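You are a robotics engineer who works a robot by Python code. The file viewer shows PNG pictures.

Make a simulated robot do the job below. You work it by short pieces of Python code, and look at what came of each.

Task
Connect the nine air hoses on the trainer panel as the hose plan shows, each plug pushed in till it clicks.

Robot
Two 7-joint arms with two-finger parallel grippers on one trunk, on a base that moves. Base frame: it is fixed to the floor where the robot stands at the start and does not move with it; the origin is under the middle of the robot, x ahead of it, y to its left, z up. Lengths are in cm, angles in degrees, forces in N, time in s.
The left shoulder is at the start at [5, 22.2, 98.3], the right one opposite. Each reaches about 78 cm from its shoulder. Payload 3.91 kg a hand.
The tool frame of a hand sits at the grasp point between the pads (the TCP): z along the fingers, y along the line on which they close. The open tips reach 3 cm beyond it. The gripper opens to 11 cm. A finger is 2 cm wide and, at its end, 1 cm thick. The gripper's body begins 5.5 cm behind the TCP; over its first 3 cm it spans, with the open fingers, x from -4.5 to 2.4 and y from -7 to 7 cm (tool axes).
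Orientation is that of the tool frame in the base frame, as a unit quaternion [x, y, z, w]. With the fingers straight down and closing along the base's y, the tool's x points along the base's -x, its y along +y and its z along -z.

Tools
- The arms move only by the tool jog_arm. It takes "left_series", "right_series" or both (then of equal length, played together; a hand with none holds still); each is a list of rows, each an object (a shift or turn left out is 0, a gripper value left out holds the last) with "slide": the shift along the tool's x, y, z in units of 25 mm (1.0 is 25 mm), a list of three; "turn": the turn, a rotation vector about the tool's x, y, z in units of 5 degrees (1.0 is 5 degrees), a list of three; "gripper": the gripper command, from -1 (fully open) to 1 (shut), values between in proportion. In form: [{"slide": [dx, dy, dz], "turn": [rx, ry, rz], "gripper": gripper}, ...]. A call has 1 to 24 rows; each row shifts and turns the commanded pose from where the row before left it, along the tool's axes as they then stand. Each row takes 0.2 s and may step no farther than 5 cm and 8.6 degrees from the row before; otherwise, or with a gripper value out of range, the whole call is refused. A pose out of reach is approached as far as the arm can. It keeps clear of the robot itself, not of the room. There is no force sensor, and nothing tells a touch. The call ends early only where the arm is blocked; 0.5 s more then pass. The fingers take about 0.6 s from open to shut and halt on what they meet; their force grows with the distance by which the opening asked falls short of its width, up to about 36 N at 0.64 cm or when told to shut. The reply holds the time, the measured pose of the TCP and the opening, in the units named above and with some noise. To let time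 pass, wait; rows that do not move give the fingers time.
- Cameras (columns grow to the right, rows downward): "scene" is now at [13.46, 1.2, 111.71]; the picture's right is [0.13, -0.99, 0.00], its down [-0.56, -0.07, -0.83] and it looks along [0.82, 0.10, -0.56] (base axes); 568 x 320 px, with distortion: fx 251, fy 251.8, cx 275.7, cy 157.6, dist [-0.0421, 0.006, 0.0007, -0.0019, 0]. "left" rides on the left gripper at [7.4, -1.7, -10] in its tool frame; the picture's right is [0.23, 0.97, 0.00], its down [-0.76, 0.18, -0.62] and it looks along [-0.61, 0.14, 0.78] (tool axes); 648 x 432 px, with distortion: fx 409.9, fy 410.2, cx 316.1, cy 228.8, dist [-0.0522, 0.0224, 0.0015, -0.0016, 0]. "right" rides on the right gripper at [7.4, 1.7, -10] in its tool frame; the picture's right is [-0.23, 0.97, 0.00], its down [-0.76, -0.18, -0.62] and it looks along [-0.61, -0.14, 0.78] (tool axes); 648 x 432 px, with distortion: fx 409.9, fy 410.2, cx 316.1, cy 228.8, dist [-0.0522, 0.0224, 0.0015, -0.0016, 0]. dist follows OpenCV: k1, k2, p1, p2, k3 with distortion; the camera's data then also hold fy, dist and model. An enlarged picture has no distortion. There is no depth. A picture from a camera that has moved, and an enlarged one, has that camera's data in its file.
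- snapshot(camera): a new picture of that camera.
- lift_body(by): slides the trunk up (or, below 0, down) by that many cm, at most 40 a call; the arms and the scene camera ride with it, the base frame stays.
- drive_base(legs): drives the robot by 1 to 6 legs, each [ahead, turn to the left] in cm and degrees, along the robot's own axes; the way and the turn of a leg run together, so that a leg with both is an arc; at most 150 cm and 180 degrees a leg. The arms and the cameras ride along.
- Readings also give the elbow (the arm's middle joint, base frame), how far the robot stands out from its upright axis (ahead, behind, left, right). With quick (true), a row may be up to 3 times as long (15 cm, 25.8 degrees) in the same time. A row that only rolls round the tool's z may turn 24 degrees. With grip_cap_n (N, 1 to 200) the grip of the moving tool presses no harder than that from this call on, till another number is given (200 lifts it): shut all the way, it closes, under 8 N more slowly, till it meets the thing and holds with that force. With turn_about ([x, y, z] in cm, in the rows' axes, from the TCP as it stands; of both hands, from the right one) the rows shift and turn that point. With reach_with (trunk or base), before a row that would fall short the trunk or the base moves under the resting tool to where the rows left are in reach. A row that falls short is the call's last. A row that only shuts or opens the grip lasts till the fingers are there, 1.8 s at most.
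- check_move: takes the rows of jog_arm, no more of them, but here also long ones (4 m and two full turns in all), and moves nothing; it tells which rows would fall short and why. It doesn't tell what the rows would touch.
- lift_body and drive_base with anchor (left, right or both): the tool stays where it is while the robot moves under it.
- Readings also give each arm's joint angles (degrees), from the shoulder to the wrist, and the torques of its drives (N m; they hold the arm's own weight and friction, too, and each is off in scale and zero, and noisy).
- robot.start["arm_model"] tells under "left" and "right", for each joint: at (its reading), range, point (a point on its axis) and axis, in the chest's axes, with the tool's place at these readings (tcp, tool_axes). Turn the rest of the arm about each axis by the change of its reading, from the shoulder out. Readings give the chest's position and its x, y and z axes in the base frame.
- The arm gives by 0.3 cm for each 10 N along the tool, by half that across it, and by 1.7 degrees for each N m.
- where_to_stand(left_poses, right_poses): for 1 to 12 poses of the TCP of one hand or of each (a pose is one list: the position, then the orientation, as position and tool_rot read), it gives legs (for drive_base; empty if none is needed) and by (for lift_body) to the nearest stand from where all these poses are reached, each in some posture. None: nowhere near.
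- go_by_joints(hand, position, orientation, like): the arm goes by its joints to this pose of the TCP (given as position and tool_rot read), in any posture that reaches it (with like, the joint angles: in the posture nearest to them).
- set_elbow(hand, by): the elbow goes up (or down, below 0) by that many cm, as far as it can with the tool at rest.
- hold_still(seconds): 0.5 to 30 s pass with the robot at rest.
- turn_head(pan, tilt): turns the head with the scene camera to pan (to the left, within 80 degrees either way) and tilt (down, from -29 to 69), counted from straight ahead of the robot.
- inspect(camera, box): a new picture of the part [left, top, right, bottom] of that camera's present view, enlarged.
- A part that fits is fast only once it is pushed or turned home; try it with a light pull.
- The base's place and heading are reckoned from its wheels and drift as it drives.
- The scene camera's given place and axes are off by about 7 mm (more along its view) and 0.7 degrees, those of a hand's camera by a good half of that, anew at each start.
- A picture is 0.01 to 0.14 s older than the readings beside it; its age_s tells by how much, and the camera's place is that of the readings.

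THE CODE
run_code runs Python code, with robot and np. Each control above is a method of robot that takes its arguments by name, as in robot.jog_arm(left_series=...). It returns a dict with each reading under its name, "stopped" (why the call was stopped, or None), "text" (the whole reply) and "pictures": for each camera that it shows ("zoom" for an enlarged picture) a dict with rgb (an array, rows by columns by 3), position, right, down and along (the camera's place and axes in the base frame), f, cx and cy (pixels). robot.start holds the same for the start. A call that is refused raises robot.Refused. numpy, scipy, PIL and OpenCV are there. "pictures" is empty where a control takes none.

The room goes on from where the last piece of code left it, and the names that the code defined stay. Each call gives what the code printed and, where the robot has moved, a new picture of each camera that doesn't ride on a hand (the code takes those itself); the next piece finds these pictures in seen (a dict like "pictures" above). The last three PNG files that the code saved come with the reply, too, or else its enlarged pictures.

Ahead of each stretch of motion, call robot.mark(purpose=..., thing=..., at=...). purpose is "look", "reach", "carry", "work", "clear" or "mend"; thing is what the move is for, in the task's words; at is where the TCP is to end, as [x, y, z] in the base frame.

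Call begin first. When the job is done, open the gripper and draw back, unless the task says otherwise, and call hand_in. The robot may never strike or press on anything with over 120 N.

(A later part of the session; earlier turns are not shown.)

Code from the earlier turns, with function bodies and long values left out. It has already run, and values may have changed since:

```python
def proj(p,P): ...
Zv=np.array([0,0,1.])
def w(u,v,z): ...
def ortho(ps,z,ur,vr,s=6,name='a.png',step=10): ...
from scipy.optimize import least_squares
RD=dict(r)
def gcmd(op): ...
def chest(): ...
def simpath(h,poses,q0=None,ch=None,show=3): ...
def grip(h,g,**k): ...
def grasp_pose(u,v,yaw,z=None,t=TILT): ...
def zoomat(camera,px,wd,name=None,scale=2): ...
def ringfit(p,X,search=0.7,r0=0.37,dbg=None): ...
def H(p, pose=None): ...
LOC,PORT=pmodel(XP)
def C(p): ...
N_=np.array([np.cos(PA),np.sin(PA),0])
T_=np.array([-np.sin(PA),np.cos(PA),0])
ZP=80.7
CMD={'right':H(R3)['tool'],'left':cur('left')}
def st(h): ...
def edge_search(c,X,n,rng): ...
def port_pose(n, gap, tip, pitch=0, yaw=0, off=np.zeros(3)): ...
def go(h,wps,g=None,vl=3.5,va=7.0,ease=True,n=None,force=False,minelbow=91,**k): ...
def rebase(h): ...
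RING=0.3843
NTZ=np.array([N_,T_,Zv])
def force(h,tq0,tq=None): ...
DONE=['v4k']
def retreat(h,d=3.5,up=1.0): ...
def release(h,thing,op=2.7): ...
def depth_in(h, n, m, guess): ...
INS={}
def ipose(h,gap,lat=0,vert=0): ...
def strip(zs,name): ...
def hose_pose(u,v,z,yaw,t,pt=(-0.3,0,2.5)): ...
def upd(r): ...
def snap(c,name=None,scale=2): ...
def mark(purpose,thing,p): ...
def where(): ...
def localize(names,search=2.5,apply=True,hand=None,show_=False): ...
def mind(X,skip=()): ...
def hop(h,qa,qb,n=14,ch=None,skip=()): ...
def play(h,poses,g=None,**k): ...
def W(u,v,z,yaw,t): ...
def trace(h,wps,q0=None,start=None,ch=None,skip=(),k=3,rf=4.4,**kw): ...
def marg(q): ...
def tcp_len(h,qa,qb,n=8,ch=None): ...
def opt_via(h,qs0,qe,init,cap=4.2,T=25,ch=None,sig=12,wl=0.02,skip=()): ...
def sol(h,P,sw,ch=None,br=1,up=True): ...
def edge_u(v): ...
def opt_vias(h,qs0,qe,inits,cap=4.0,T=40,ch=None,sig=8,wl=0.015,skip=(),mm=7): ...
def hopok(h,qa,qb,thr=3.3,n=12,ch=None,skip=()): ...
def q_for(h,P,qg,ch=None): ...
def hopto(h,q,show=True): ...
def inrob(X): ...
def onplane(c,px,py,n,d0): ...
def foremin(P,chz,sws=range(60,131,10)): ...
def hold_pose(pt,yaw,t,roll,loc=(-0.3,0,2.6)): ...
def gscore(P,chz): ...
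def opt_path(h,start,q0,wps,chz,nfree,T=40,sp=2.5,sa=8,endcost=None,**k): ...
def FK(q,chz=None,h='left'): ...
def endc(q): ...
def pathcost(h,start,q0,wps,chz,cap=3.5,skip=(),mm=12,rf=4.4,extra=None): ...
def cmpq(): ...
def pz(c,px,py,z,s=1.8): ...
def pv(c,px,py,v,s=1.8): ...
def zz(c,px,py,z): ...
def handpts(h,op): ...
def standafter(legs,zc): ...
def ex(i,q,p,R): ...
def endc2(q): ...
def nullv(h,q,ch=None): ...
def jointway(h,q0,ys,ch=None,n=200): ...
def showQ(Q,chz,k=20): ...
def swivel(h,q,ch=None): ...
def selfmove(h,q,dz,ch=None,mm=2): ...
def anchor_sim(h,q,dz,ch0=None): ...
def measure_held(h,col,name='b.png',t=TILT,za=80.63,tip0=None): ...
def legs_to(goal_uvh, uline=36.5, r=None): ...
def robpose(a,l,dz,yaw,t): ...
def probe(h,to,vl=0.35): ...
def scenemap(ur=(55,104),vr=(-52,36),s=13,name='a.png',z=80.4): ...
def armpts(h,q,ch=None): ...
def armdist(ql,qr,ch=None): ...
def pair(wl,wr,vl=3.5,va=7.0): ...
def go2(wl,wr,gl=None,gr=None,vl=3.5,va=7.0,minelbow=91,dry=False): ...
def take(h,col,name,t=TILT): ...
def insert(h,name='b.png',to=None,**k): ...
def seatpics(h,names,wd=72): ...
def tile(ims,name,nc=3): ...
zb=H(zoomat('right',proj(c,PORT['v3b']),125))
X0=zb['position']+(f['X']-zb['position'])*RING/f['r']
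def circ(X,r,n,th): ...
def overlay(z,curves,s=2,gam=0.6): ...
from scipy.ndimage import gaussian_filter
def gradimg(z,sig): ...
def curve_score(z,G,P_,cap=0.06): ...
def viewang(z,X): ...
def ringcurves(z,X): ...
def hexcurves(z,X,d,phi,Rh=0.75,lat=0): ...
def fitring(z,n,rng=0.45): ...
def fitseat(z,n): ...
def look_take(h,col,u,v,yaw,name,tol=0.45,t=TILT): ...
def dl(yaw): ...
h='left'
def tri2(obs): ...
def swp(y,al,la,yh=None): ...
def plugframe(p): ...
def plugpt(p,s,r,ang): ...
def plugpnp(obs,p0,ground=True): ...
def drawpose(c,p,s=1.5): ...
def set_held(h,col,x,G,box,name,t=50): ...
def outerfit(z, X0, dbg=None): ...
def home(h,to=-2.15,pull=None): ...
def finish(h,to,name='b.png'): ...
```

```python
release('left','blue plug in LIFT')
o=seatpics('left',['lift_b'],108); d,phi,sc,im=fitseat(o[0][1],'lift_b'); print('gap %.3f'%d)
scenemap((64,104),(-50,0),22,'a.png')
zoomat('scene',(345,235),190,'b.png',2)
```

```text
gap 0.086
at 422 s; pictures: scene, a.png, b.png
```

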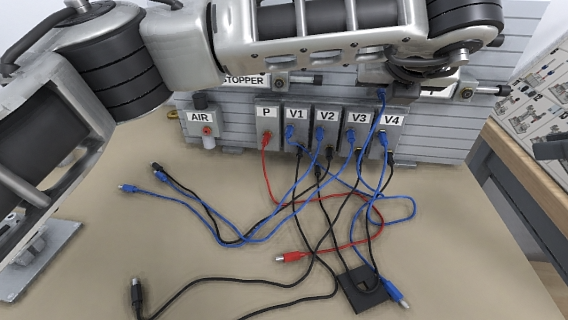

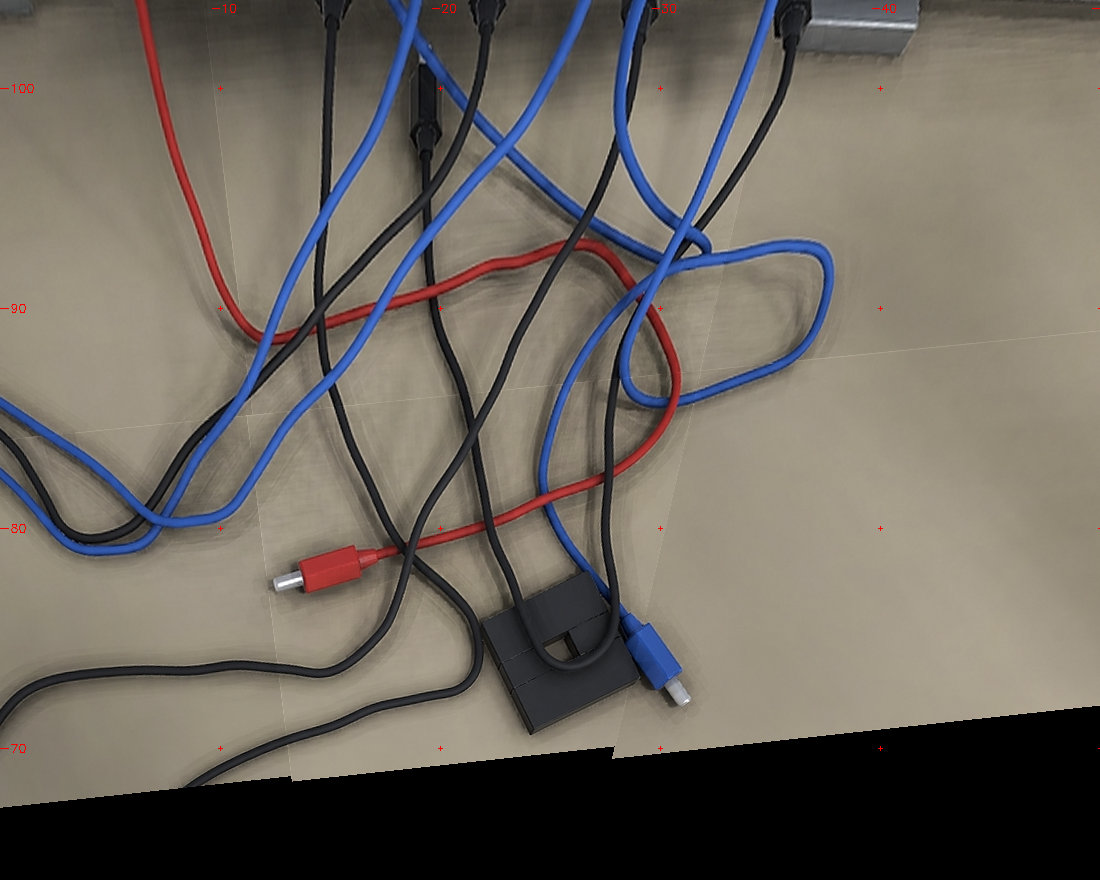

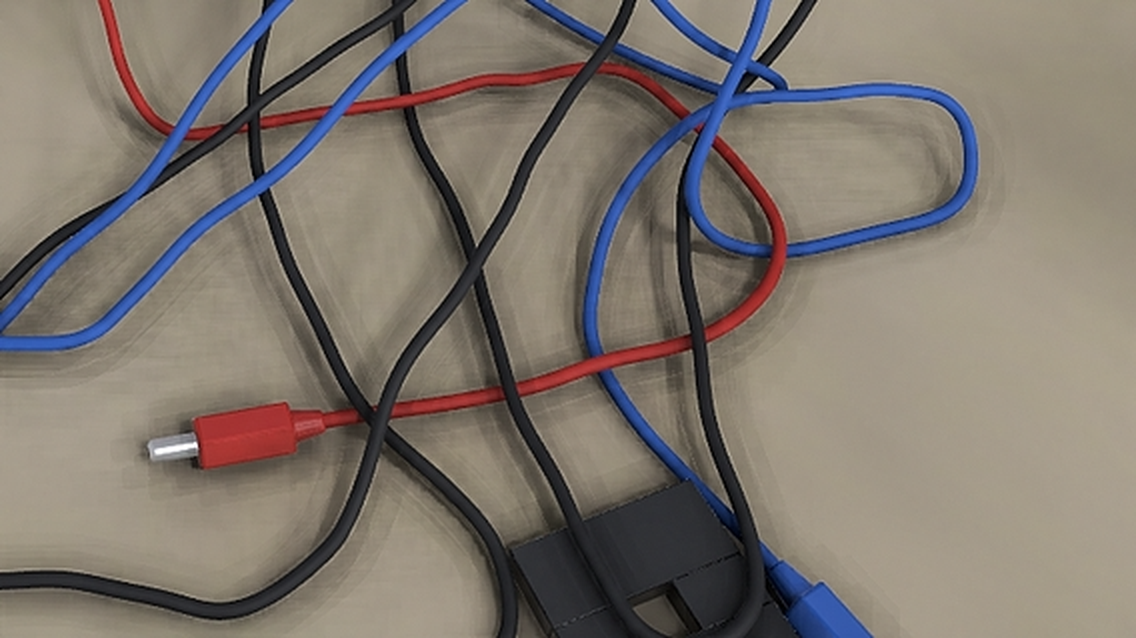

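```python
rebase('left')
gK=hose_pose(78.6,-22.9,80.95,17,30)
wl=[retreat('left'),W(83,-24,99,5,42),(gK[0]+4*Zv,gK[1]),gK]
qL,ps=trace('left',wl,k=3)
wc=[hose_pose(75,-23.5,86,14,30),hose_pose(73.5,-25,94,5,30),hose_pose(75.5,-27,103,-15,30),hose_pose(77,-30,103,-60,30),hose_pose(77.5,-31,98,-80,30),hose_pose(77,-23,84,-80,30)]
q2,ps=trace('left',wc,q0=qL,start=gK)
o=simpath('left',ps,qL,show=0); print([round(armdist(a[0],np.array(RD['right_joint angles']))) for a in o])
g2=grasp_pose(80.6,-43.7,-80,ZP); pp=port_pose('pusher_k',1.3,np.array([1.1,0,4.9]))
q3,ps=trace('left',[W(79,-33,90,-80,45),(g2[0]+3*Zv,g2[1]),g2,W(81,-39,96,-60,50),W(85,-37.5,107,-20,50),(pp[0]-3*N_,pp[1]),pp],q0=q2,start=wc[-1])
```

```text
2 [ 89. -27. 104.] [ 105.   -2.  -81.   92. -122.  100.   89.] e 0.0 m 14 E [ 77.   2. 112.] 7.2 ('hand', 'lift')
5 [ 82. -24.  97.] [  98.   -1.  -81.  108. -117.  112.  109.] e 0.0 m 3 E [ 78.   2. 109.] 14.2 ('hand', 'table')
8 [ 78. -23.  87.] [  86.   -2.  -88.  110. -118.  112.  124.] e 0.0 m 3 E [ 78.   1. 102.] 4.1 ('hand', 'table')
10 [ 78. -23.  83.] [  82.   -2.  -93.  109. -122.  108.  125.] e 0.0 m 6 E [ 78.   1. 100.] 0.2 ('hand', 'table')
worst (np.float64(0.2), ('hand', 'table'), 10) maxerr 0.00 n 11
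2 [ 73. -24.  91.] [  90.   -6.  -85.  115. -111.  114.  127.] e 0.0 m 0 E [ 78.  -1. 105.] 7.5 ('hand', 'table')
5 [ 73. -26. 101.] [ 102.   -6.  -71.  111. -101.  114.  109.] e 0.0 m 0 E [ 77.  -0. 111.] 17.8 ('upper', 'press')
8 [ 75. -27. 105.] [ 103.   -3.  -65.  107. -101.  108.   83.] e 0.0 m 7 E [ 77.   1. 112.] 17.8 ('upper', 'press')
11 [ 76. -28. 105.] [  99.    1.  -63.  107. -100.  100.   61.] e 0.0 m 14 E [ 78.   3. 110.] 17.2 ('upper', 'press')
14 [ 77. -29. 105.] [ 95.   2. -60. 104. -97.  94.  37.] e 0.0 m 20 E [ 78.   4. 108.] 16.8 ('upper', 'press')
17 [ 77. -30.  99.] [ 85.   5. -64. 105. -98.  87.  18.] e 0.0 m 27 E [ 78.   5. 103.] 15.8 ('hand', 'table')
20 [ 77. -25.  90.] [  74.   17.  -70.  117. -106.   81.   16.] e 0.0 m 27 E [77. 12. 97.] 7.2 ('hand', 'table')
22 [ 77. -22.  86.] [  69.   24.  -72.  121. -109.   78.   13.] e 0.0 m 22 E [75. 15. 95.] 3.3 ('hand', 'table')
worst (np.float64(1.6), ('hand', 'table'), 0) maxerr 0.00 n 23
[16, 16, 15, 15, 14, 13, 13, 14, 14, 13, 13, 13, 13, 12, 12, 12, 12, 11, 11, 12, 15, 17, 18]
2 [ 78. -30.  90.] [  69.   13.  -70.  112. -114.   71.   14.] e 0.0 m 32 E [76.  9. 95.] 6.9 ('hand', 'table')
5 [ 80. -41.  88.] [  66.   -3.  -74.   93. -123.   59.   11.] e 0.0 m 20 E [76.  1. 93.] 4.9 ('hand', 'table')
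8 [ 80. -41.  85.] [  62.   -4.  -76.   93. -133.   57.   19.] e 0.0 m 19 E [75.  1. 91.] 2.6 ('hand', 'table')
11 [ 81. -39.  97.] [  73.   -7.  -67.  100. -136.   78.   38.] e 0.0 m 16 E [76. -1. 96.] 11.9 ('fore', 'table')
14 [ 83. -38. 103.] [  82.  -14.  -63.   95. -142.   94.   55.] e 0.0 m 9 E [ 76.  -4. 101.] 13.2 ('hand', 'lift')
17 [ 85. -37. 107.] [  91.  -22.  -60.   81. -146.  105.   64.] e 0.0 m 1 E [ 75.  -8. 106.] 10.3 ('hand', 'pusher')
20 [ 92. -38. 110.] [ 120.  -23.  -90.   54. -109.   84.   77.] e 0.4 m 0 E [ 71.  -9. 118.] 3.7 ('hand', 'pusher')
21 [ 93. -38. 110.] [ 117.  -23.  -86.   51. -115.   85.   75.] e 1.3 m 0 E [ 72.  -9. 116.] 2.0 ('hand', 'pusher')
worst (np.float64(0.2), ('hand', 'table'), 7) maxerr 1.26 n 22
at 422 s; pictures: none, as the robot has not moved
```

```python
wl=[retreat('left'),W(86,-18,105,-25,50),W(80,2,104,-65,50)]
qL,ps=trace('left',wl,k=3)
for t_ in (30,):
    gK=hose_pose(78.6,-22.9,80.95,17,t_)
    wr=[W(81,-36,97,25,40),W(79,-25,90,18,t_),(gK[0]+3*Zv,gK[1]),gK]
    qR,ps=trace('right',wr,k=3)
    wc=[hose_pose(75.5,-24,86,17,t_),hose_pose(75,-26,94,17,t_),hose_pose(77,-29,103,15,t_),hose_pose(80,-38,103,5,t_),hose_pose(80,-43,98,-3,t_),hose_pose(71,-43,84,-3,t_)]
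    q2,ps=trace('right',wc,q0=qR,start=gK)
pair(wl,wr)
g2=grasp_pose(91,-44,-3,ZP); pp=port_pose('pusher_k',1.3,np.array([1.1,0,4.9]))
q3,ps=trace('right',[W(80,-44,90,-3,45),(g2[0]+3*Zv,g2[1]),g2,W(87,-42,96,-3,50),W(87,-38.5,107,-3,50),(pp[0]-3*N_,pp[1]),pp],q0=q2,start=wc[-1])
```

```text
2 [ 90. -26. 105.] [ 104.    6.  -80.   99. -124.   92.   80.] e 0.0 m 22 E [ 77.   6. 112.] 6.2 ('hand', 'pusher')
5 [ 85. -15. 105.] [ 100.   34.  -71.  126. -114.   82.   64.] e 0.0 m 18 E [ 74.  20. 109.] 11.8 ('hand', 'press')
8 [ 81.  -6. 105.] [ 91.  64. -60. 133. -87.  65.  24.] e 0.0 m 10 E [ 63.  31. 106.] 15.4 ('upper', 'post')
11 [ 80.   2. 104.] [ 83.  81. -56. 126. -61.  64. -16.] e 0.0 m 17 E [ 55.  34. 105.] 16.5 ('hand', 'press')
worst (np.float64(2.2), ('hand', 'lift'), 0) maxerr 0.02 n 12
2 [ 82. -39.  98.] [ 89.  79. -69. 138. -98.  68.  35.] e 0.0 m 5 E [ 55. -68. 105.] 11.7 ('upper', 'blocks')
5 [ 80. -30.  94.] [  89.   52.  -76.  140. -111.   84.   66.] e 0.0 m 3 E [ 67. -62. 105.] 10.9 ('hand', 'table')
8 [ 78. -23.  87.] [  83.   33.  -86.  138. -124.   91.   84.] e 0.0 m 6 E [ 73. -55. 101.] 3.9 ('hand', 'table')
10 [ 78. -23.  83.] [  79.   33.  -91.  137. -132.   89.   85.] e 0.0 m 7 E [ 73. -55.  99.] 0.2 ('hand', 'table')
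worst (np.float64(0.2), ('hand', 'table'), 10) maxerr 0.00 n 11
2 [ 74. -25.  91.] [  88.   35.  -80.  144. -113.   97.   88.] e 0.5 m 0 E [ 73. -55. 104.] 7.8 ('hand', 'table')
5 [ 75. -27. 102.] [101.  39. -63. 139. -89. 102.  81.] e 0.0 m 5 E [ 71. -57. 110.] 17.9 ('upper', 'bench')
8 [ 78. -34. 105.] [102.  51. -59. 132. -86. 105.  70.] e 0.0 m 10 E [ 67. -62. 110.] 16.4 ('upper', 'blocks')
11 [ 79. -43. 101.] [ 94.  69. -60. 136. -93. 100.  65.] e 0.0 m 8 E [ 59. -67. 106.] 11.8 ('upper', 'blocks')
14 [ 76. -44.  93.] [  87.   81.  -72.  144. -104.   88.   67.] e 2.2 m 0 E [ 54. -69. 105.] 10.0 ('hand', 'table')
17 [ 70. -43.  86.] [ 143.   90. -146.  144. -116.   78.   70.] e 9.4 m 0 E [ 49. -69. 104.] 2.9 ('hand', 'table')
worst (np.float64(1.7), ('hand', 'table'), 0) maxerr 9.44 n 18
arm dist [10  8  7  8  9 10 11 12 13 16 19 20]
2 [ 78. -44.  90.] [ 145.   79. -147.  144. -127.   68.   78.] e 4.5 m 0 E [ 53. -68. 109.] 7.4 ('hand', 'table')
5 [ 88. -44.  87.] [ 127.   61. -144.  133. -148.   55.   96.] e 0.0 m 2 E [ 60. -65. 112.] 4.3 ('hand', 'table')
8 [ 88. -43.  86.] [ 124.   60. -144.  132. -153.   56.  100.] e 0.0 m 3 E [ 61. -65. 112.] 3.2 ('hand', 'table')
11 [ 87. -42.  98.] [ 146.   60. -139.  136. -122.   61.   86.] e 0.0 m 7 E [ 57. -65. 117.] 8.9 ('hand', 'lift')
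14 [ 87. -38. 107.] [ 156.   51. -129.  128. -100.   64.   78.] e 0.0 m 14 E [ 57. -62. 122.] 8.9 ('hand', 'pusher')
17 [ 93. -38. 110.] [ 150.   43. -128.  112.  -96.   60.   70.] e 0.0 m 19 E [ 60. -59. 123.] 2.6 ('hand', 'pusher')
worst (np.float64(0.5), ('hand', 'table'), 7) maxerr 8.38 n 18
at 422 s; pictures: none, as the robot has not moved
```

```python
c0,Rc0=chest(); sh=-8*Rc0[:,0]; ch2=(c0+sh,Rc0)
def shifted(p): return (p[0]+sh,p[1])
qr0=np.array(RD['right_joint angles']); ql0=np.array(RD['left_joint angles'])
print('K draw')
wr=[W(78,-33,96,25,38),W(78.5,-25,90,18,30),(gK[0]+3*Zv,gK[1]),gK]
qR,ps=trace('right',wr,start=shifted(CMD['right']),ch=ch2,k=3)
wc=[hose_pose(75.5,-24,86,17,30),hose_pose(75,-26,94,17,30),hose_pose(77,-29,103,15,30),hose_pose(80,-38,103,5,30),hose_pose(80,-43,98,-3,30),hose_pose(71,-43,84,-3,30)]
q2,ps=trace('right',wc,q0=qR,start=gK,ch=ch2)
print('K pick')
q3,ps=trace('right',[W(80,-44,90,-3,45),(g2[0]+3*Zv,g2[1]),g2,W(87,-42,96,-3,50),W(87,-38.5,107,-3,50),(pp[0]-3*N_,pp[1]),pp],q0=q2,start=wc[-1],ch=ch2)
print('A pick')
gA=grasp_pose(74,-30.5,-135,ZP); pa=port_pose('pusher_b',1.3,np.array([1.1,0,4.9]))
q4,ps=trace('left',[W(78,-18,104,-25,50),W(74,0,103,-65,50),W(74,-24,92,-120,50),gA,W(78,-28,96,-90,50),W(84,-24,107,-30,50),(pa[0]-3*N_,pa[1]),pa,(pa[0]+3.5*N_,pa[1])],start=shifted(CMD['left']),ch=ch2,k=4)
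```

```text
K draw
2 [ 77. -39.  99.] [ 89.  74. -70. 131. -98.  66.  30.] e 0.0 m 12 E [ 49. -68. 105.] 14.1 ('upper', 'bench')
5 [ 78. -30.  94.] [  89.   50.  -77.  127. -111.   79.   54.] e 0.0 m 16 E [ 60. -61. 104.] 11.3 ('hand', 'table')
8 [ 78. -23.  87.] [  83.   34.  -85.  122. -122.   83.   70.] e 0.0 m 21 E [ 65. -55. 102.] 3.9 ('hand', 'table')
10 [ 78. -23.  83.] [  80.   34.  -89.  121. -128.   81.   72.] e 0.0 m 22 E [ 65. -55. 100.] 0.2 ('hand', 'table')
worst (np.float64(0.2), ('hand', 'table'), 10) maxerr 0.01 n 11
2 [ 74. -25.  91.] [  88.   38.  -81.  130. -115.   89.   73.] e 0.0 m 13 E [ 64. -56. 104.] 7.8 ('hand', 'table')
5 [ 75. -27. 102.] [100.  40. -70. 125. -97.  96.  66.] e 0.0 m 18 E [ 63. -57. 109.] 17.3 ('upper', 'bench')
8 [ 78. -34. 105.] [102.  47. -67. 117. -94.  99.  58.] e 0.0 m 15 E [ 60. -60. 110.] 17.0 ('upper', 'blocks')
11 [ 79. -43. 101.] [  96.   62.  -69.  120. -100.   95.   57.] e 0.0 m 19 E [ 55. -65. 107.] 13.9 ('upper', 'blocks')
14 [ 76. -44.  93.] [  86.   71.  -74.  132. -110.   86.   62.] e 0.0 m 11 E [ 51. -67. 104.] 9.6 ('hand', 'table')
17 [ 70. -43.  86.] [  79.   78.  -83.  144. -122.   80.   72.] e 0.8 m 0 E [ 47. -68. 103.] 3.2 ('hand', 'table')
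worst (np.float64(1.7), ('hand', 'table'), 0) maxerr 0.77 n 18
K pick
2 [ 78. -44.  90.] [  81.   73.  -81.  135. -130.   74.   69.] e 0.0 m 8 E [ 50. -67. 103.] 7.0 ('hand', 'table')
5 [ 88. -44.  87.] [  77.   61.  -84.  115. -142.   63.   67.] e 0.0 m 21 E [ 55. -65. 101.] 4.3 ('hand', 'table')
8 [ 88. -43.  86.] [  75.   61.  -84.  114. -146.   62.   70.] e 0.0 m 18 E [ 55. -64. 100.] 3.2 ('hand', 'table')
11 [ 87. -42.  98.] [  89.   59.  -77.  119. -129.   76.   63.] e 0.0 m 25 E [ 56. -64. 104.] 8.9 ('hand', 'lift')
14 [ 87. -38. 107.] [ 100.   50.  -72.  112. -119.   88.   60.] e 0.0 m 27 E [ 60. -61. 109.] 8.9 ('hand', 'pusher')
17 [ 93. -38. 110.] [ 102.   41.  -73.   94. -120.   84.   52.] e 0.0 m 31 E [ 63. -58. 110.] 2.6 ('hand', 'pusher')
worst (np.float64(0.5), ('hand', 'table'), 7) maxerr 0.02 n 18
A pick
3 [ 79. -20. 104.] [ 102.   22.  -77.  118. -120.   87.   74.] e 0.0 m 26 E [ 68.  14. 111.] 17.6 ('hand', 'stopper')
7 [ 75.  -5. 104.] [ 92.  65. -64. 132. -90.  63.  25.] e 0.0 m 11 E [ 55.  31. 106.] 18.6 ('fore', 'baseplate')
11 [ 74.  -2. 102.] [ 84.  70. -62. 121. -60.  64. -25.] e 0.0 m 23 E [ 53.  32. 104.] 18.1 ('fore', 'baseplate')
15 [ 74. -17.  96.] [ 80.  38. -69. 107. -63.  66. -40.] e 0.0 m 37 E [ 65.  22. 101.] 10.9 ('fore', 'baseplate')
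19 [ 75. -28.  86.] [ 73.  10. -76.  75. -63.  76. -71.] e 0.0 m 33 E [69.  8. 96.] 2.9 ('hand', 'table')
23 [ 77. -29.  87.] [ 74.  12. -77.  79. -67.  66. -58.] e 0.0 m 35 E [69.  9. 97.] 4.2 ('hand', 'table')
27 [ 78. -28.  96.] [ 88.  21. -79.  97. -79.  52. -15.] e 0.0 m 44 E [ 69.  14. 103.] 13.8 ('hand', 'table')
31 [ 80. -26. 102.] [ 101.   23.  -84.  104. -100.   53.   30.] e 0.0 m 39 E [ 68.  15. 110.] 15.4 ('hand', 'pusher')
35 [ 84. -24. 107.] [ 111.   18.  -86.  101. -110.   68.   60.] e 0.0 m 40 E [ 67.  12. 115.] 12.5 ('hand', 'pusher')
39 [ 90. -23. 110.] [ 116.    5.  -90.   78. -112.   81.   72.] e 0.0 m 27 E [ 67.   5. 117.] 6.0 ('hand', 'pusher')
42 [ 98. -23. 110.] [ 113.   -4.  -91.   54. -112.   74.   60.] e 0.0 m 19 E [ 68.   1. 116.] -0.6 ('hand', 'pusher')
worst (np.float64(-0.6), ('hand', 'pusher'), 42) maxerr 0.02 n 43
at 422 s; pictures: none, as the robot has not moved
```

```python
wl=[retreat('left'),W(88,-18,105,-25,50),W(86,2,104,-65,50)]
mark('clear','blue plug in LIFT',wl[-1][0]); go('left',wl)
mark('reach','black hose from V4',gK[0])
r=upd(robot.drive_base(legs=[[-8,0]])); print(r['stopped']); where()
localize(['lift_k','air','pusher_b','pusher_k','stop_k','press_k']); rebase('left'); rebase('right')
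```

```text
None
base [ 35.12 -16.91] heading -1.1 chest z 104.4 [46.6, 29.3, 56.7, 58.3]
lift_k [-0.    0.01  0.18] r 0.386 rms 0.004 n 90
air [-0.   -0.05  0.09] r 0.387 rms 0.005 n 90
pusher_b [-0.   -0.07  0.17] r 0.386 rms 0.005 n 90
pusher_k [ 0.   -0.01  0.17] r 0.386 rms 0.004 n 90
stop_k [-0.   -0.08  0.21] r 0.386 rms 0.004 n 90
press_k [ 0.   -0.1   0.19] r 0.387 rms 0.004 n 90
fix uv [-0.05  0.31] turn -0.21 dz -0.15 rms 0.48 sd [0.07 0.2  0.17 0.02]
base [ 35.07 -16.6 ] heading -1.3 chest z 104.4 [46.6, 29.3, 56.7, 58.3]
at 426 s; pictures: scene, 1338_zoom.png, 1340_zoom.png, 1342_zoom.png
```

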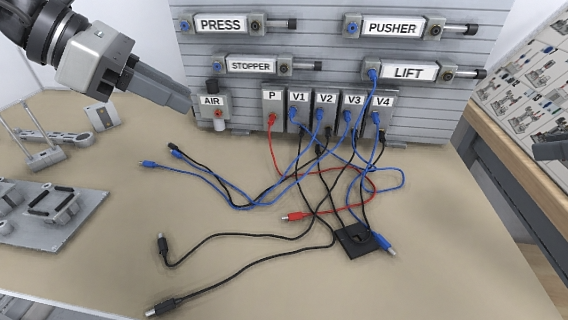

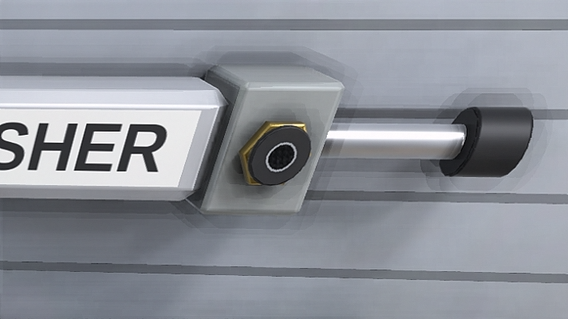

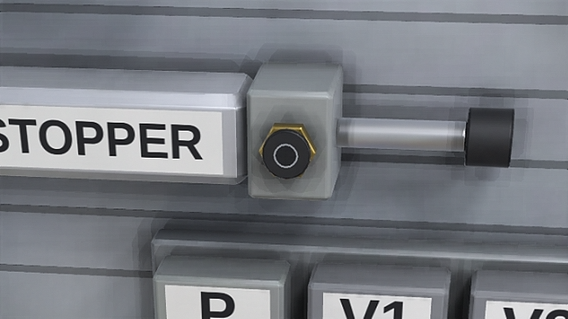

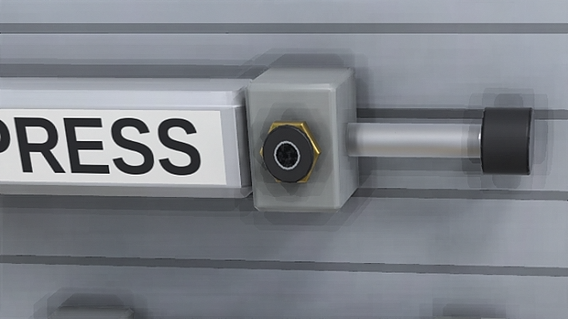

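```python
h='right'
mark('reach','black hose from V4',gK[0])
go(h,[W(78,-33,96,25,38),W(78.3,-25,89,18,30),(gK[0]+2.2*Zv,gK[1])],g=gcmd(1.9)); st(h)
c=H(snap(h,'b.png',1.5)); zh=H(zoomat(h,proj(c,w(78.6,-22.9,80.9)),260))
ortho([c,zh],80.95,(72,86),(-30,-16),50,'a.png',2)
```

```text
right cmd [ 77.65 -23.19  85.47] dev [0.06 0.08 0.02] [ 0.13 -0.03 -0.19] op 1.98 q [  82.   34.  -86.  122. -125.   82.   70.] tq [14.61, 0.6, 4.44, 0.4, -0.35, -0.19, 0.0] t 428.2
at 428 s; pictures: scene, b.png, a.png
```

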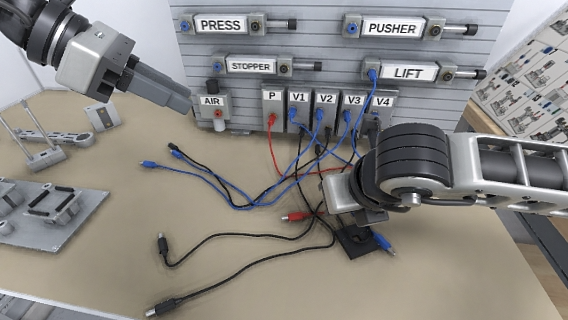

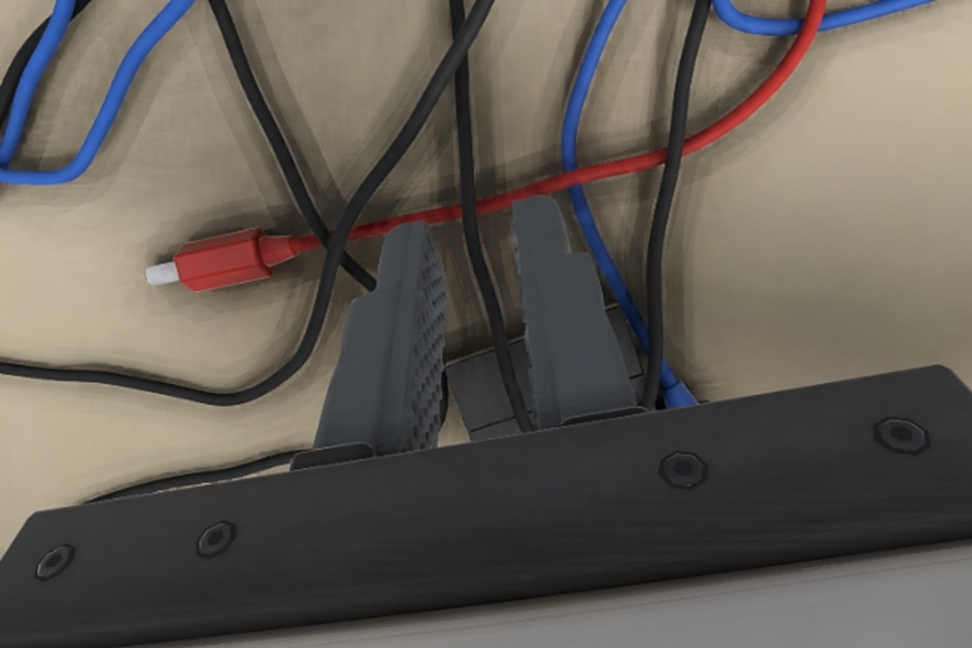

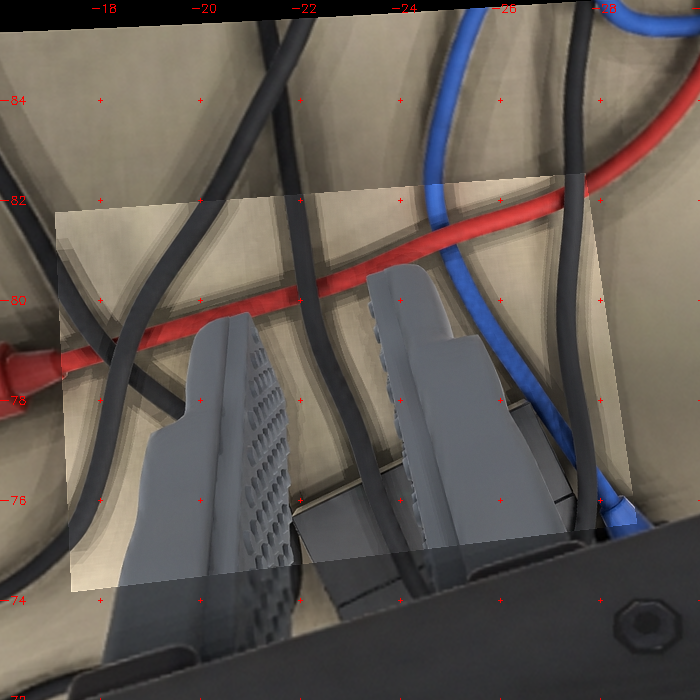

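```python
gK=hose_pose(78.6,-22.65,80.95,19,30)
go(h,[gK],vl=1.5); grip(h,1); print(RD[h+'_opening'])
if 0.15<RD[h+'_opening']<0.7:
    mark('work','black hose from V4, drawing its plug out from under the valves',hose_pose(73,-43,84,-3,30)[0])
    go(h,[hose_pose(77.5,-23,83.2,19,30),hose_pose(73.5,-24,86,17,30),hose_pose(73,-25,91,17,30)],vl=2.2); st(h)
zoomat('scene',(340,190),200,'a.png',2); snap(h,'b.png',1.5)
```

```text
0.28
right cmd [ 72.05 -25.29  93.32] dev [-0.09 -0.08  0.27] [ 0.2  -0.12  0.09] op 0.28 q [  90.   39.  -77.  134. -110.   92.   75.] tq [12.83, 0.18, 3.71, -1.68, -0.52, -0.06, 0.09] t 431.4
at 431 s; pictures: scene, a.png, b.png
```

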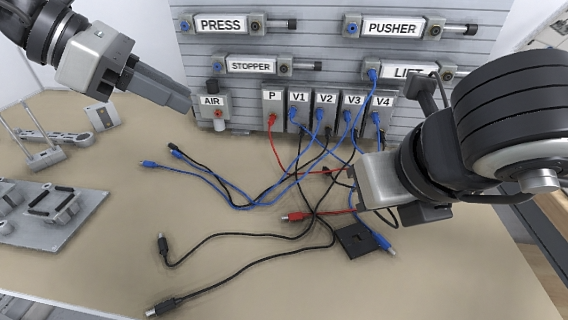

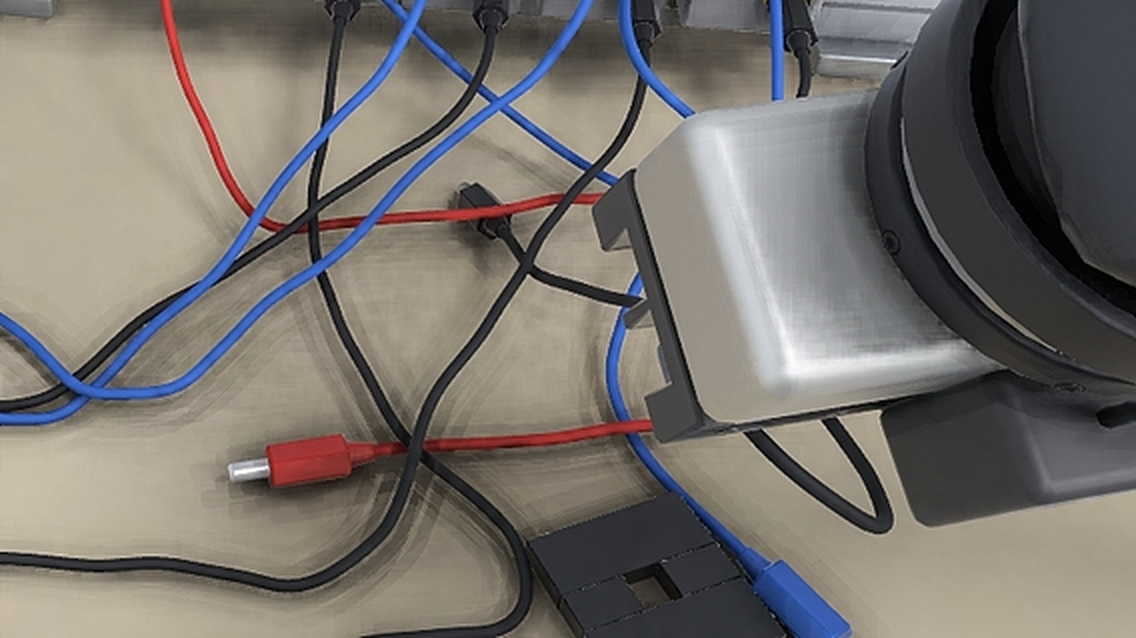

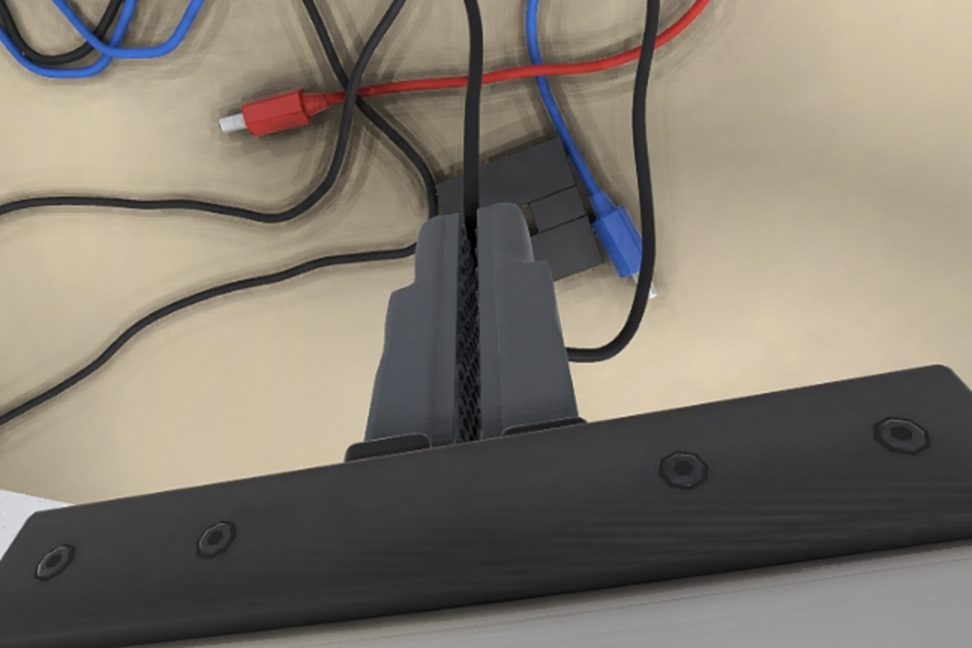

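```python
go(h,[hose_pose(74,-31,96,17,30),hose_pose(76,-38,102,15,30)],vl=2.2); st(h)
zoomat('scene',(360,180),240,'a.png',2); snap(h,'b.png',1.5)
```

```text
right cmd [ 75.04 -38.26 104.32] dev [ 0.01 -0.12 -0.04] [-0.07 -0.2  -0.03] op 0.28 q [ 98.  60. -63. 124. -90.  96.  48.] tq [11.84, 0.15, 3.73, -2.77, -0.33, -0.38, 0.03] t 433.8
at 434 s; pictures: scene, a.png, b.png
```

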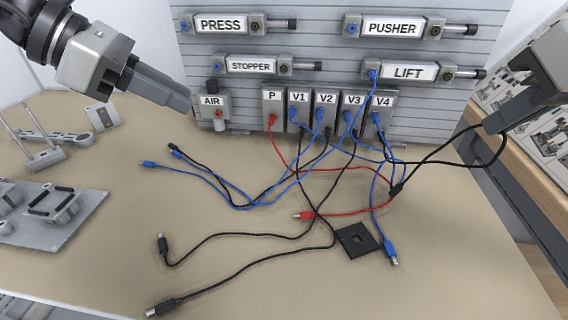

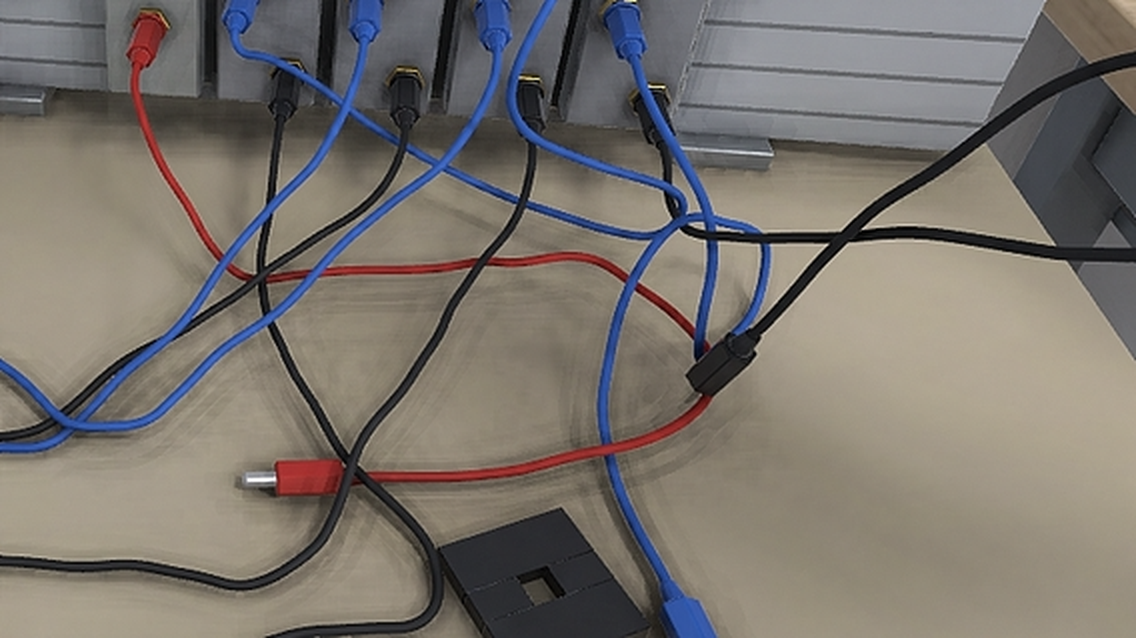

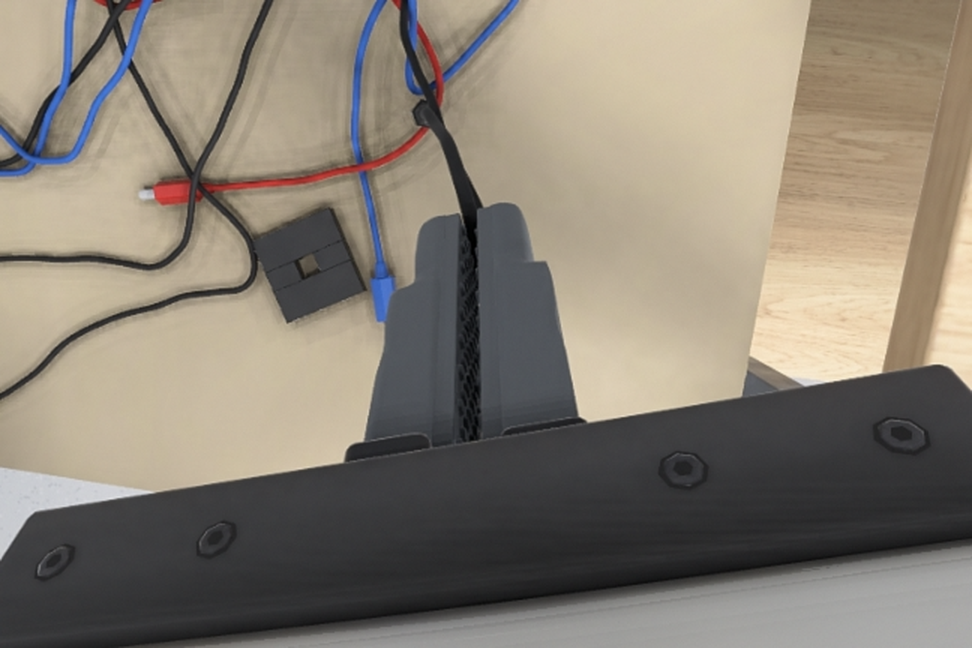

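```python
c1=H(snap(h)); c2=C(snap('scene'))
print(tri2([(c1,(420,113),1.5),(c2,(392,194),1)]))
wc=[hose_pose(76,-39,104,45,30),hose_pose(74,-40,104,100,30),hose_pose(72,-40,103,150,30),hose_pose(74,-41,98,150,30),hose_pose(79,-43,91,150,30),hose_pose(84,-45.5,83,150,30)]
q2,ps=trace('right',wc,k=3)
g2=grasp_pose(66,-35.5,150,ZP); pp=port_pose('pusher_k',1.3,np.array([1.1,0,4.9]))
q3,ps=trace('right',[W(77,-42,90,150,42),(g2[0]+3*Zv,g2[1]),g2,W(72,-37,94,120,50),W(80,-38,103,60,50),W(87,-38,108,10,50),(pp[0]-3*N_,pp[1]),pp],q0=q2,start=wc[-1])
```

```text
(array([ 83.18, -32.54,  82.73]), 0.13)
2 [ 75. -39. 106.] [ 97.  63. -59. 118. -82.  93.  25.] e 0.0 m 21 E [ 54. -65. 107.] 14.8 ('upper', 'blocks')
5 [ 75. -40. 106.] [ 94.  64. -57. 111. -72.  93.  -1.] e 0.0 m 21 E [ 53. -65. 107.] 14.3 ('upper', 'blocks')
8 [ 75. -41. 106.] [ 92.  62. -55. 104. -65.  98. -24.] e 0.0 m 17 E [ 54. -65. 106.] 13.6 ('upper', 'blocks')
11 [ 74. -41. 106.] [ 91.  58. -54.  97. -59. 106. -43.] e 0.0 m 9 E [ 56. -64. 106.] 13.1 ('upper', 'blocks')
14 [ 74. -41. 106.] [ 90.  53. -54.  91. -56. 115. -60.] e 0.0 m 0 E [ 58. -62. 106.] 13.1 ('upper', 'blocks')
17 [ 73. -41. 106.] [105.  52. -78.  88. -48. 115. -84.] e 0.0 m 0 E [ 58. -62. 110.] 15.3 ('hand', 'pusher')
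20 [ 74. -41. 103.] [ 112.   49.  -94.   86.  -46.  113. -104.] e 0.0 m 1 E [ 58. -61. 112.] 13.7 ('hand', 'pusher')
23 [ 79. -43.  94.] [ 102.   45.  -98.   73.  -56.  108. -119.] e 0.0 m 6 E [ 61. -59. 109.] 5.8 ('hand', 'pusher')
26 [ 84. -46.  86.] [  93.   36. -101.   52.  -61.  106. -134.] e 0.0 m 9 E [ 64. -56. 105.] 1.0 ('hand', 'lift')
27 [ 85. -46.  85.] [  92.   35. -101.   49.  -62.  106. -136.] e 0.0 m 9 E [ 65. -55. 105.] 0.2 ('hand', 'lift')
worst (np.float64(0.2), ('hand', 'lift'), 27) maxerr 0.00 n 28
2 [ 78. -42.  90.] [  95.   44.  -98.   71.  -51.  109. -120.] e 0.0 m 5 E [ 62. -59. 106.] 5.0 ('hand', 'pusher')
5 [ 68. -37.  87.] [  90.   53.  -99.   97.  -45.   96. -108.] e 0.0 m 18 E [ 58. -62. 104.] 4.3 ('hand', 'table')
8 [ 69. -37.  85.] [  87.   56.  -99.   98.  -44.   89. -104.] e 0.0 m 25 E [ 57. -63. 103.] 2.8 ('hand', 'table')
11 [ 72. -37.  94.] [ 97.  62. -95.  99. -37.  85. -85.] e 0.0 m 29 E [ 54. -65. 106.] 11.7 ('hand', 'table')
14 [ 75. -37.  98.] [102.  67. -94. 102. -38.  75. -68.] e 0.0 m 40 E [ 52. -66. 107.] 15.3 ('upper', 'blocks')
17 [ 78. -38. 101.] [108.  71. -95. 106. -46.  63. -47.] e 0.0 m 37 E [ 50. -67. 108.] 15.9 ('hand', 'pusher')
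20 [ 81. -38. 104.] [115.  71. -97. 111. -62.  54. -18.] e 0.0 m 33 E [ 50. -67. 109.] 14.8 ('hand', 'pusher')
23 [ 83. -38. 106.] [ 122.   66. -101.  114.  -83.   53.   16.] e 0.0 m 30 E [ 51. -66. 111.] 12.4 ('hand', 'pusher')
26 [ 86. -38. 108.] [ 127.   56. -104.  111. -100.   61.   47.] e 0.0 m 32 E [ 54. -63. 115.] 9.3 ('hand', 'pusher')
29 [ 92. -38. 110.] [ 126.   42. -106.   97. -105.   68.   60.] e 0.0 m 41 E [ 58. -58. 118.] 4.0 ('hand', 'pusher')
30 [ 93. -38. 110.] [ 125.   41. -106.   93. -105.   66.   58.] e 0.0 m 41 E [ 59. -57. 118.] 2.6 ('hand', 'pusher')
worst (np.float64(0.5), ('hand', 'table'), 7) maxerr 0.01 n 31
at 434 s; pictures: none, as the robot has not moved
```

```python
wc1=[hose_pose(76,-39,103.5,45,26),hose_pose(73.5,-40,103.5,100,18),hose_pose(70,-39.5,102,150,12)]
wc2=[hose_pose(71,-40,98,150,12),hose_pose(76,-42.5,92,150,12),hose_pose(81.5,-45,84.5,150,12)]
q2,ps=trace('right',wc1+wc2,k=3)
mark('carry','black hose from V4, laying its plug on the free table',wc2[-1][0])
go(h,wc1); st(h)
c1=H(snap(h,'b.png',1.5)); c2=C(snap('scene','a.png',2))
```

```text
2 [ 75. -39. 106.] [ 97.  61. -60. 117. -81.  95.  24.] e 0.0 m 19 E [ 54. -65. 107.] 14.8 ('upper', 'blocks')
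5 [ 75. -40. 106.] [ 96.  60. -58. 110. -74.  98.  -0.] e 0.0 m 17 E [ 55. -64. 107.] 14.4 ('upper', 'blocks')
8 [ 75. -40. 106.] [ 95.  58. -58. 104. -68. 104. -21.] e 0.0 m 10 E [ 56. -64. 107.] 14.2 ('upper', 'blocks')
11 [ 74. -41. 106.] [ 95.  55. -57. 100. -65. 112. -40.] e 0.0 m 3 E [ 57. -63. 107.] 14.2 ('upper', 'blocks')
14 [ 72. -40. 106.] [100.  54. -64. 100. -61. 114. -59.] e 0.0 m 1 E [ 58. -62. 108.] 15.6 ('upper', 'blocks')
17 [ 71. -40. 105.] [106.  54. -73. 103. -58. 114. -77.] e 0.0 m 1 E [ 57. -62. 110.] 17.3 ('upper', 'blocks')
20 [ 71. -40. 101.] [102.  55. -77. 106. -63. 111. -92.] e 0.0 m 4 E [ 57. -63. 109.] 16.0 ('upper', 'blocks')
23 [ 78. -43.  93.] [  93.   53.  -82.   95.  -75.  105. -107.] e 0.0 m 10 E [ 58. -62. 106.] 9.7 ('hand', 'table')
26 [ 82. -45.  87.] [  88.   50.  -85.   83.  -81.   99. -117.] e 0.0 m 15 E [ 60. -61. 104.] 3.9 ('hand', 'table')
worst (np.float64(3.9), ('hand', 'table'), 26) maxerr 0.00 n 27
right cmd [ 70.2  -39.61 104.51] dev [-0.04 -0.12  0.01] [ 0.04  0.19 -0.01] op 0.28 q [118.  54. -88. 104. -54. 110. -93.] tq [13.23, -0.75, 4.17, -2.4, 0.82, 0.47, 0.08] t 438.6
at 439 s; pictures: scene, b.png, a.png
```

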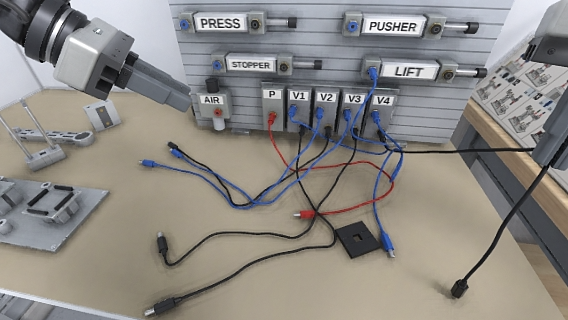

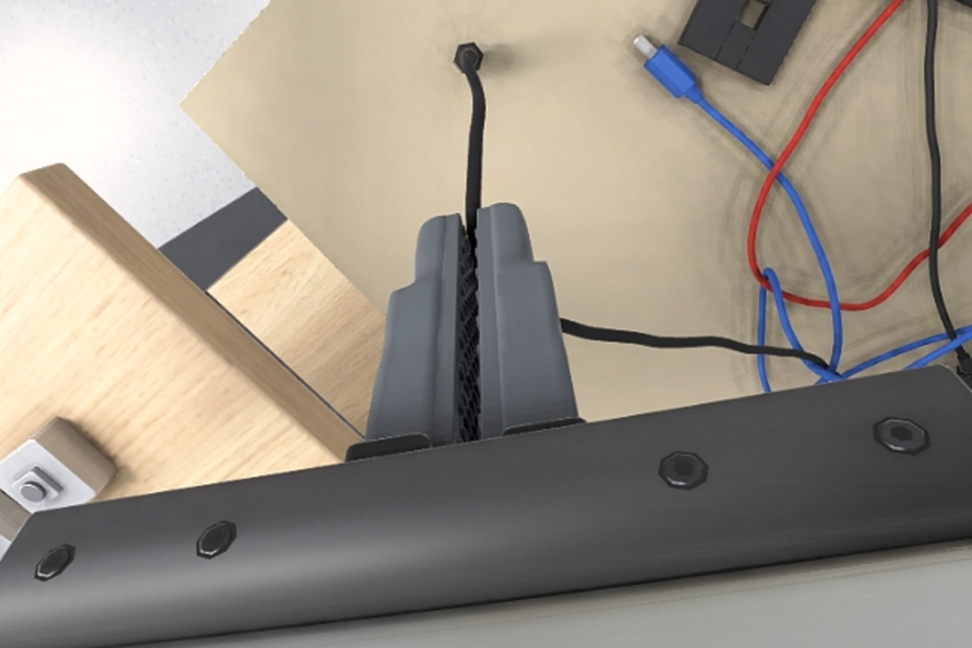

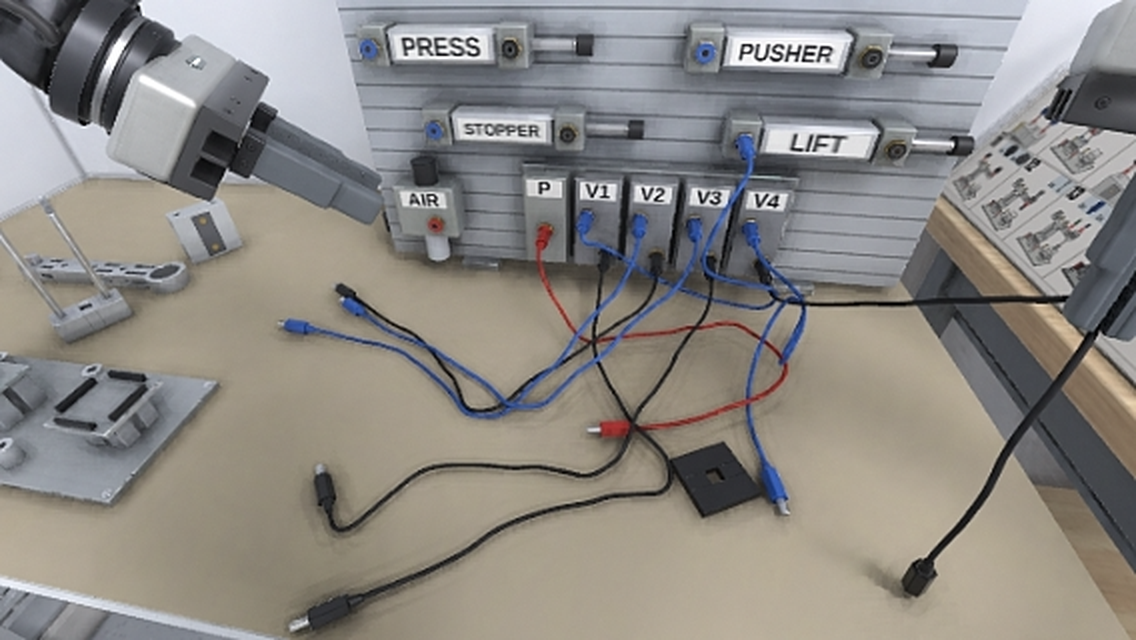

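```python
print(tri2([(c1,(468,57),1.5),(c2,(920,577),2)]))
go(h,[hose_pose(71,-40,99.5,150,12),hose_pose(77,-43,94.5,150,12),hose_pose(82,-45.3,88,150,12),hose_pose(83,-45.8,83.5,150,12)],vl=2.5); st(h)
snap(h,'b.png',1.5); snap('scene','a.png',2)
```

```text
(array([ 66.12, -37.62,  82.5 ]), 0.03)
right cmd [ 83.2  -45.91  86.01] dev [ 0.12 -0.05 -0.12] [-0.08  0.22  0.11] op 0.28 q [  94.   47.  -96.   77.  -76.   94. -121.] tq [16.52, 0.52, 4.28, -0.6, 0.44, 0.09, 0.04] t 441.5
at 442 s; pictures: scene, b.png, a.png
```

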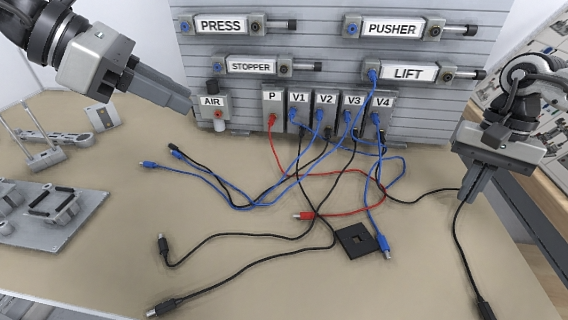

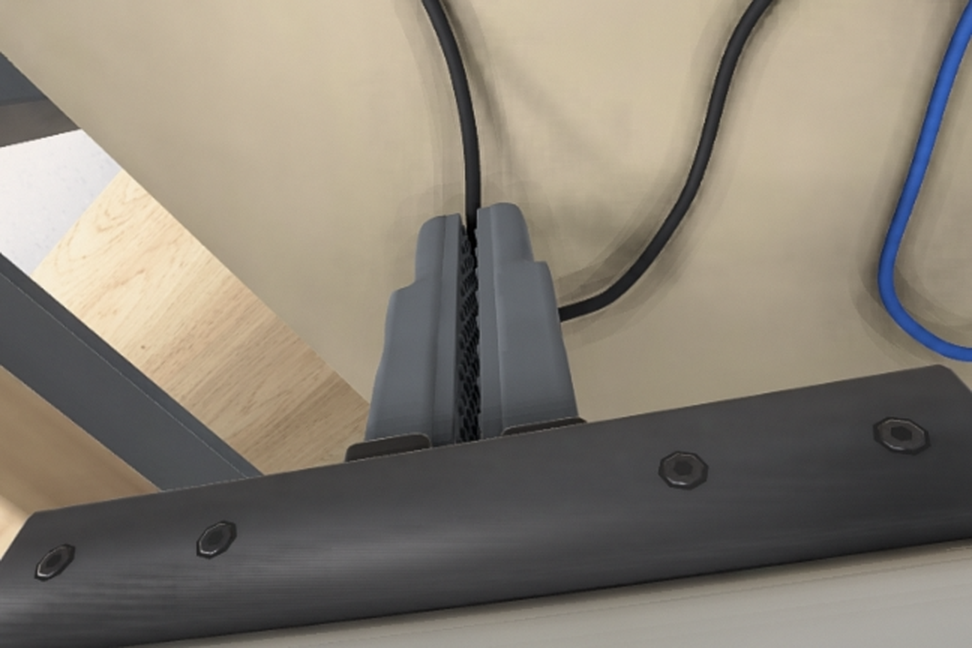

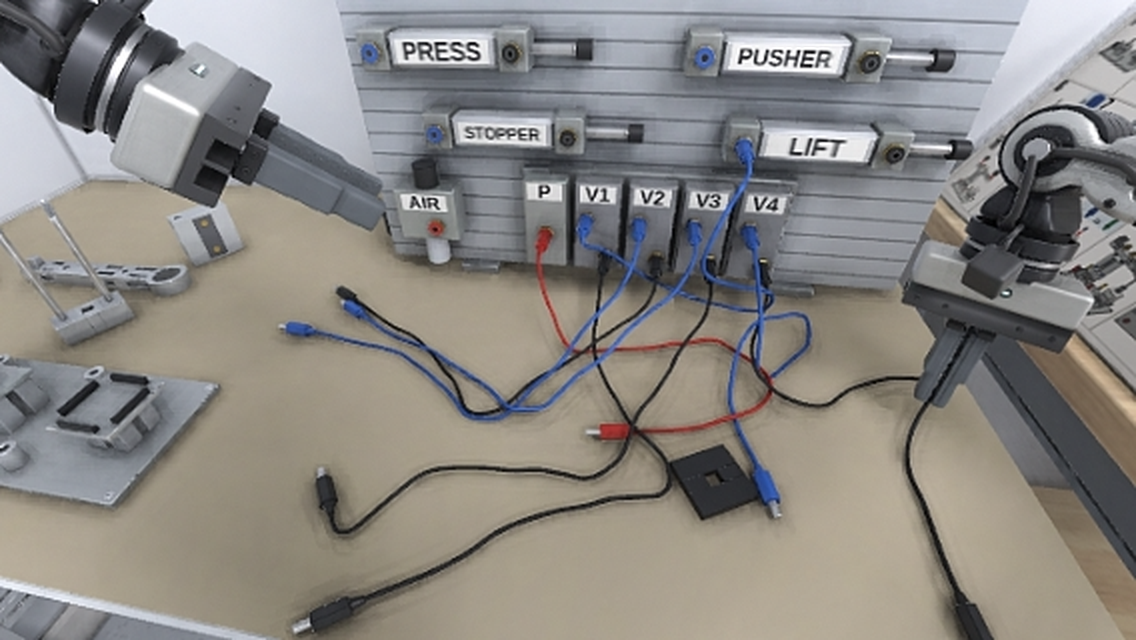

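```python
mark('clear','black hose from V4',CMD[h][0]); grip(h,gcmd(2.9))
c=C(snap('scene')); zc=C(zoomat('scene',(483,300),94,'b.png',1.5))
ortho([c,zc],80.62,(58,72),(-47,-33),50,'a.png',2)
```

```text
at 442 s; pictures: scene, b.png, a.png
```

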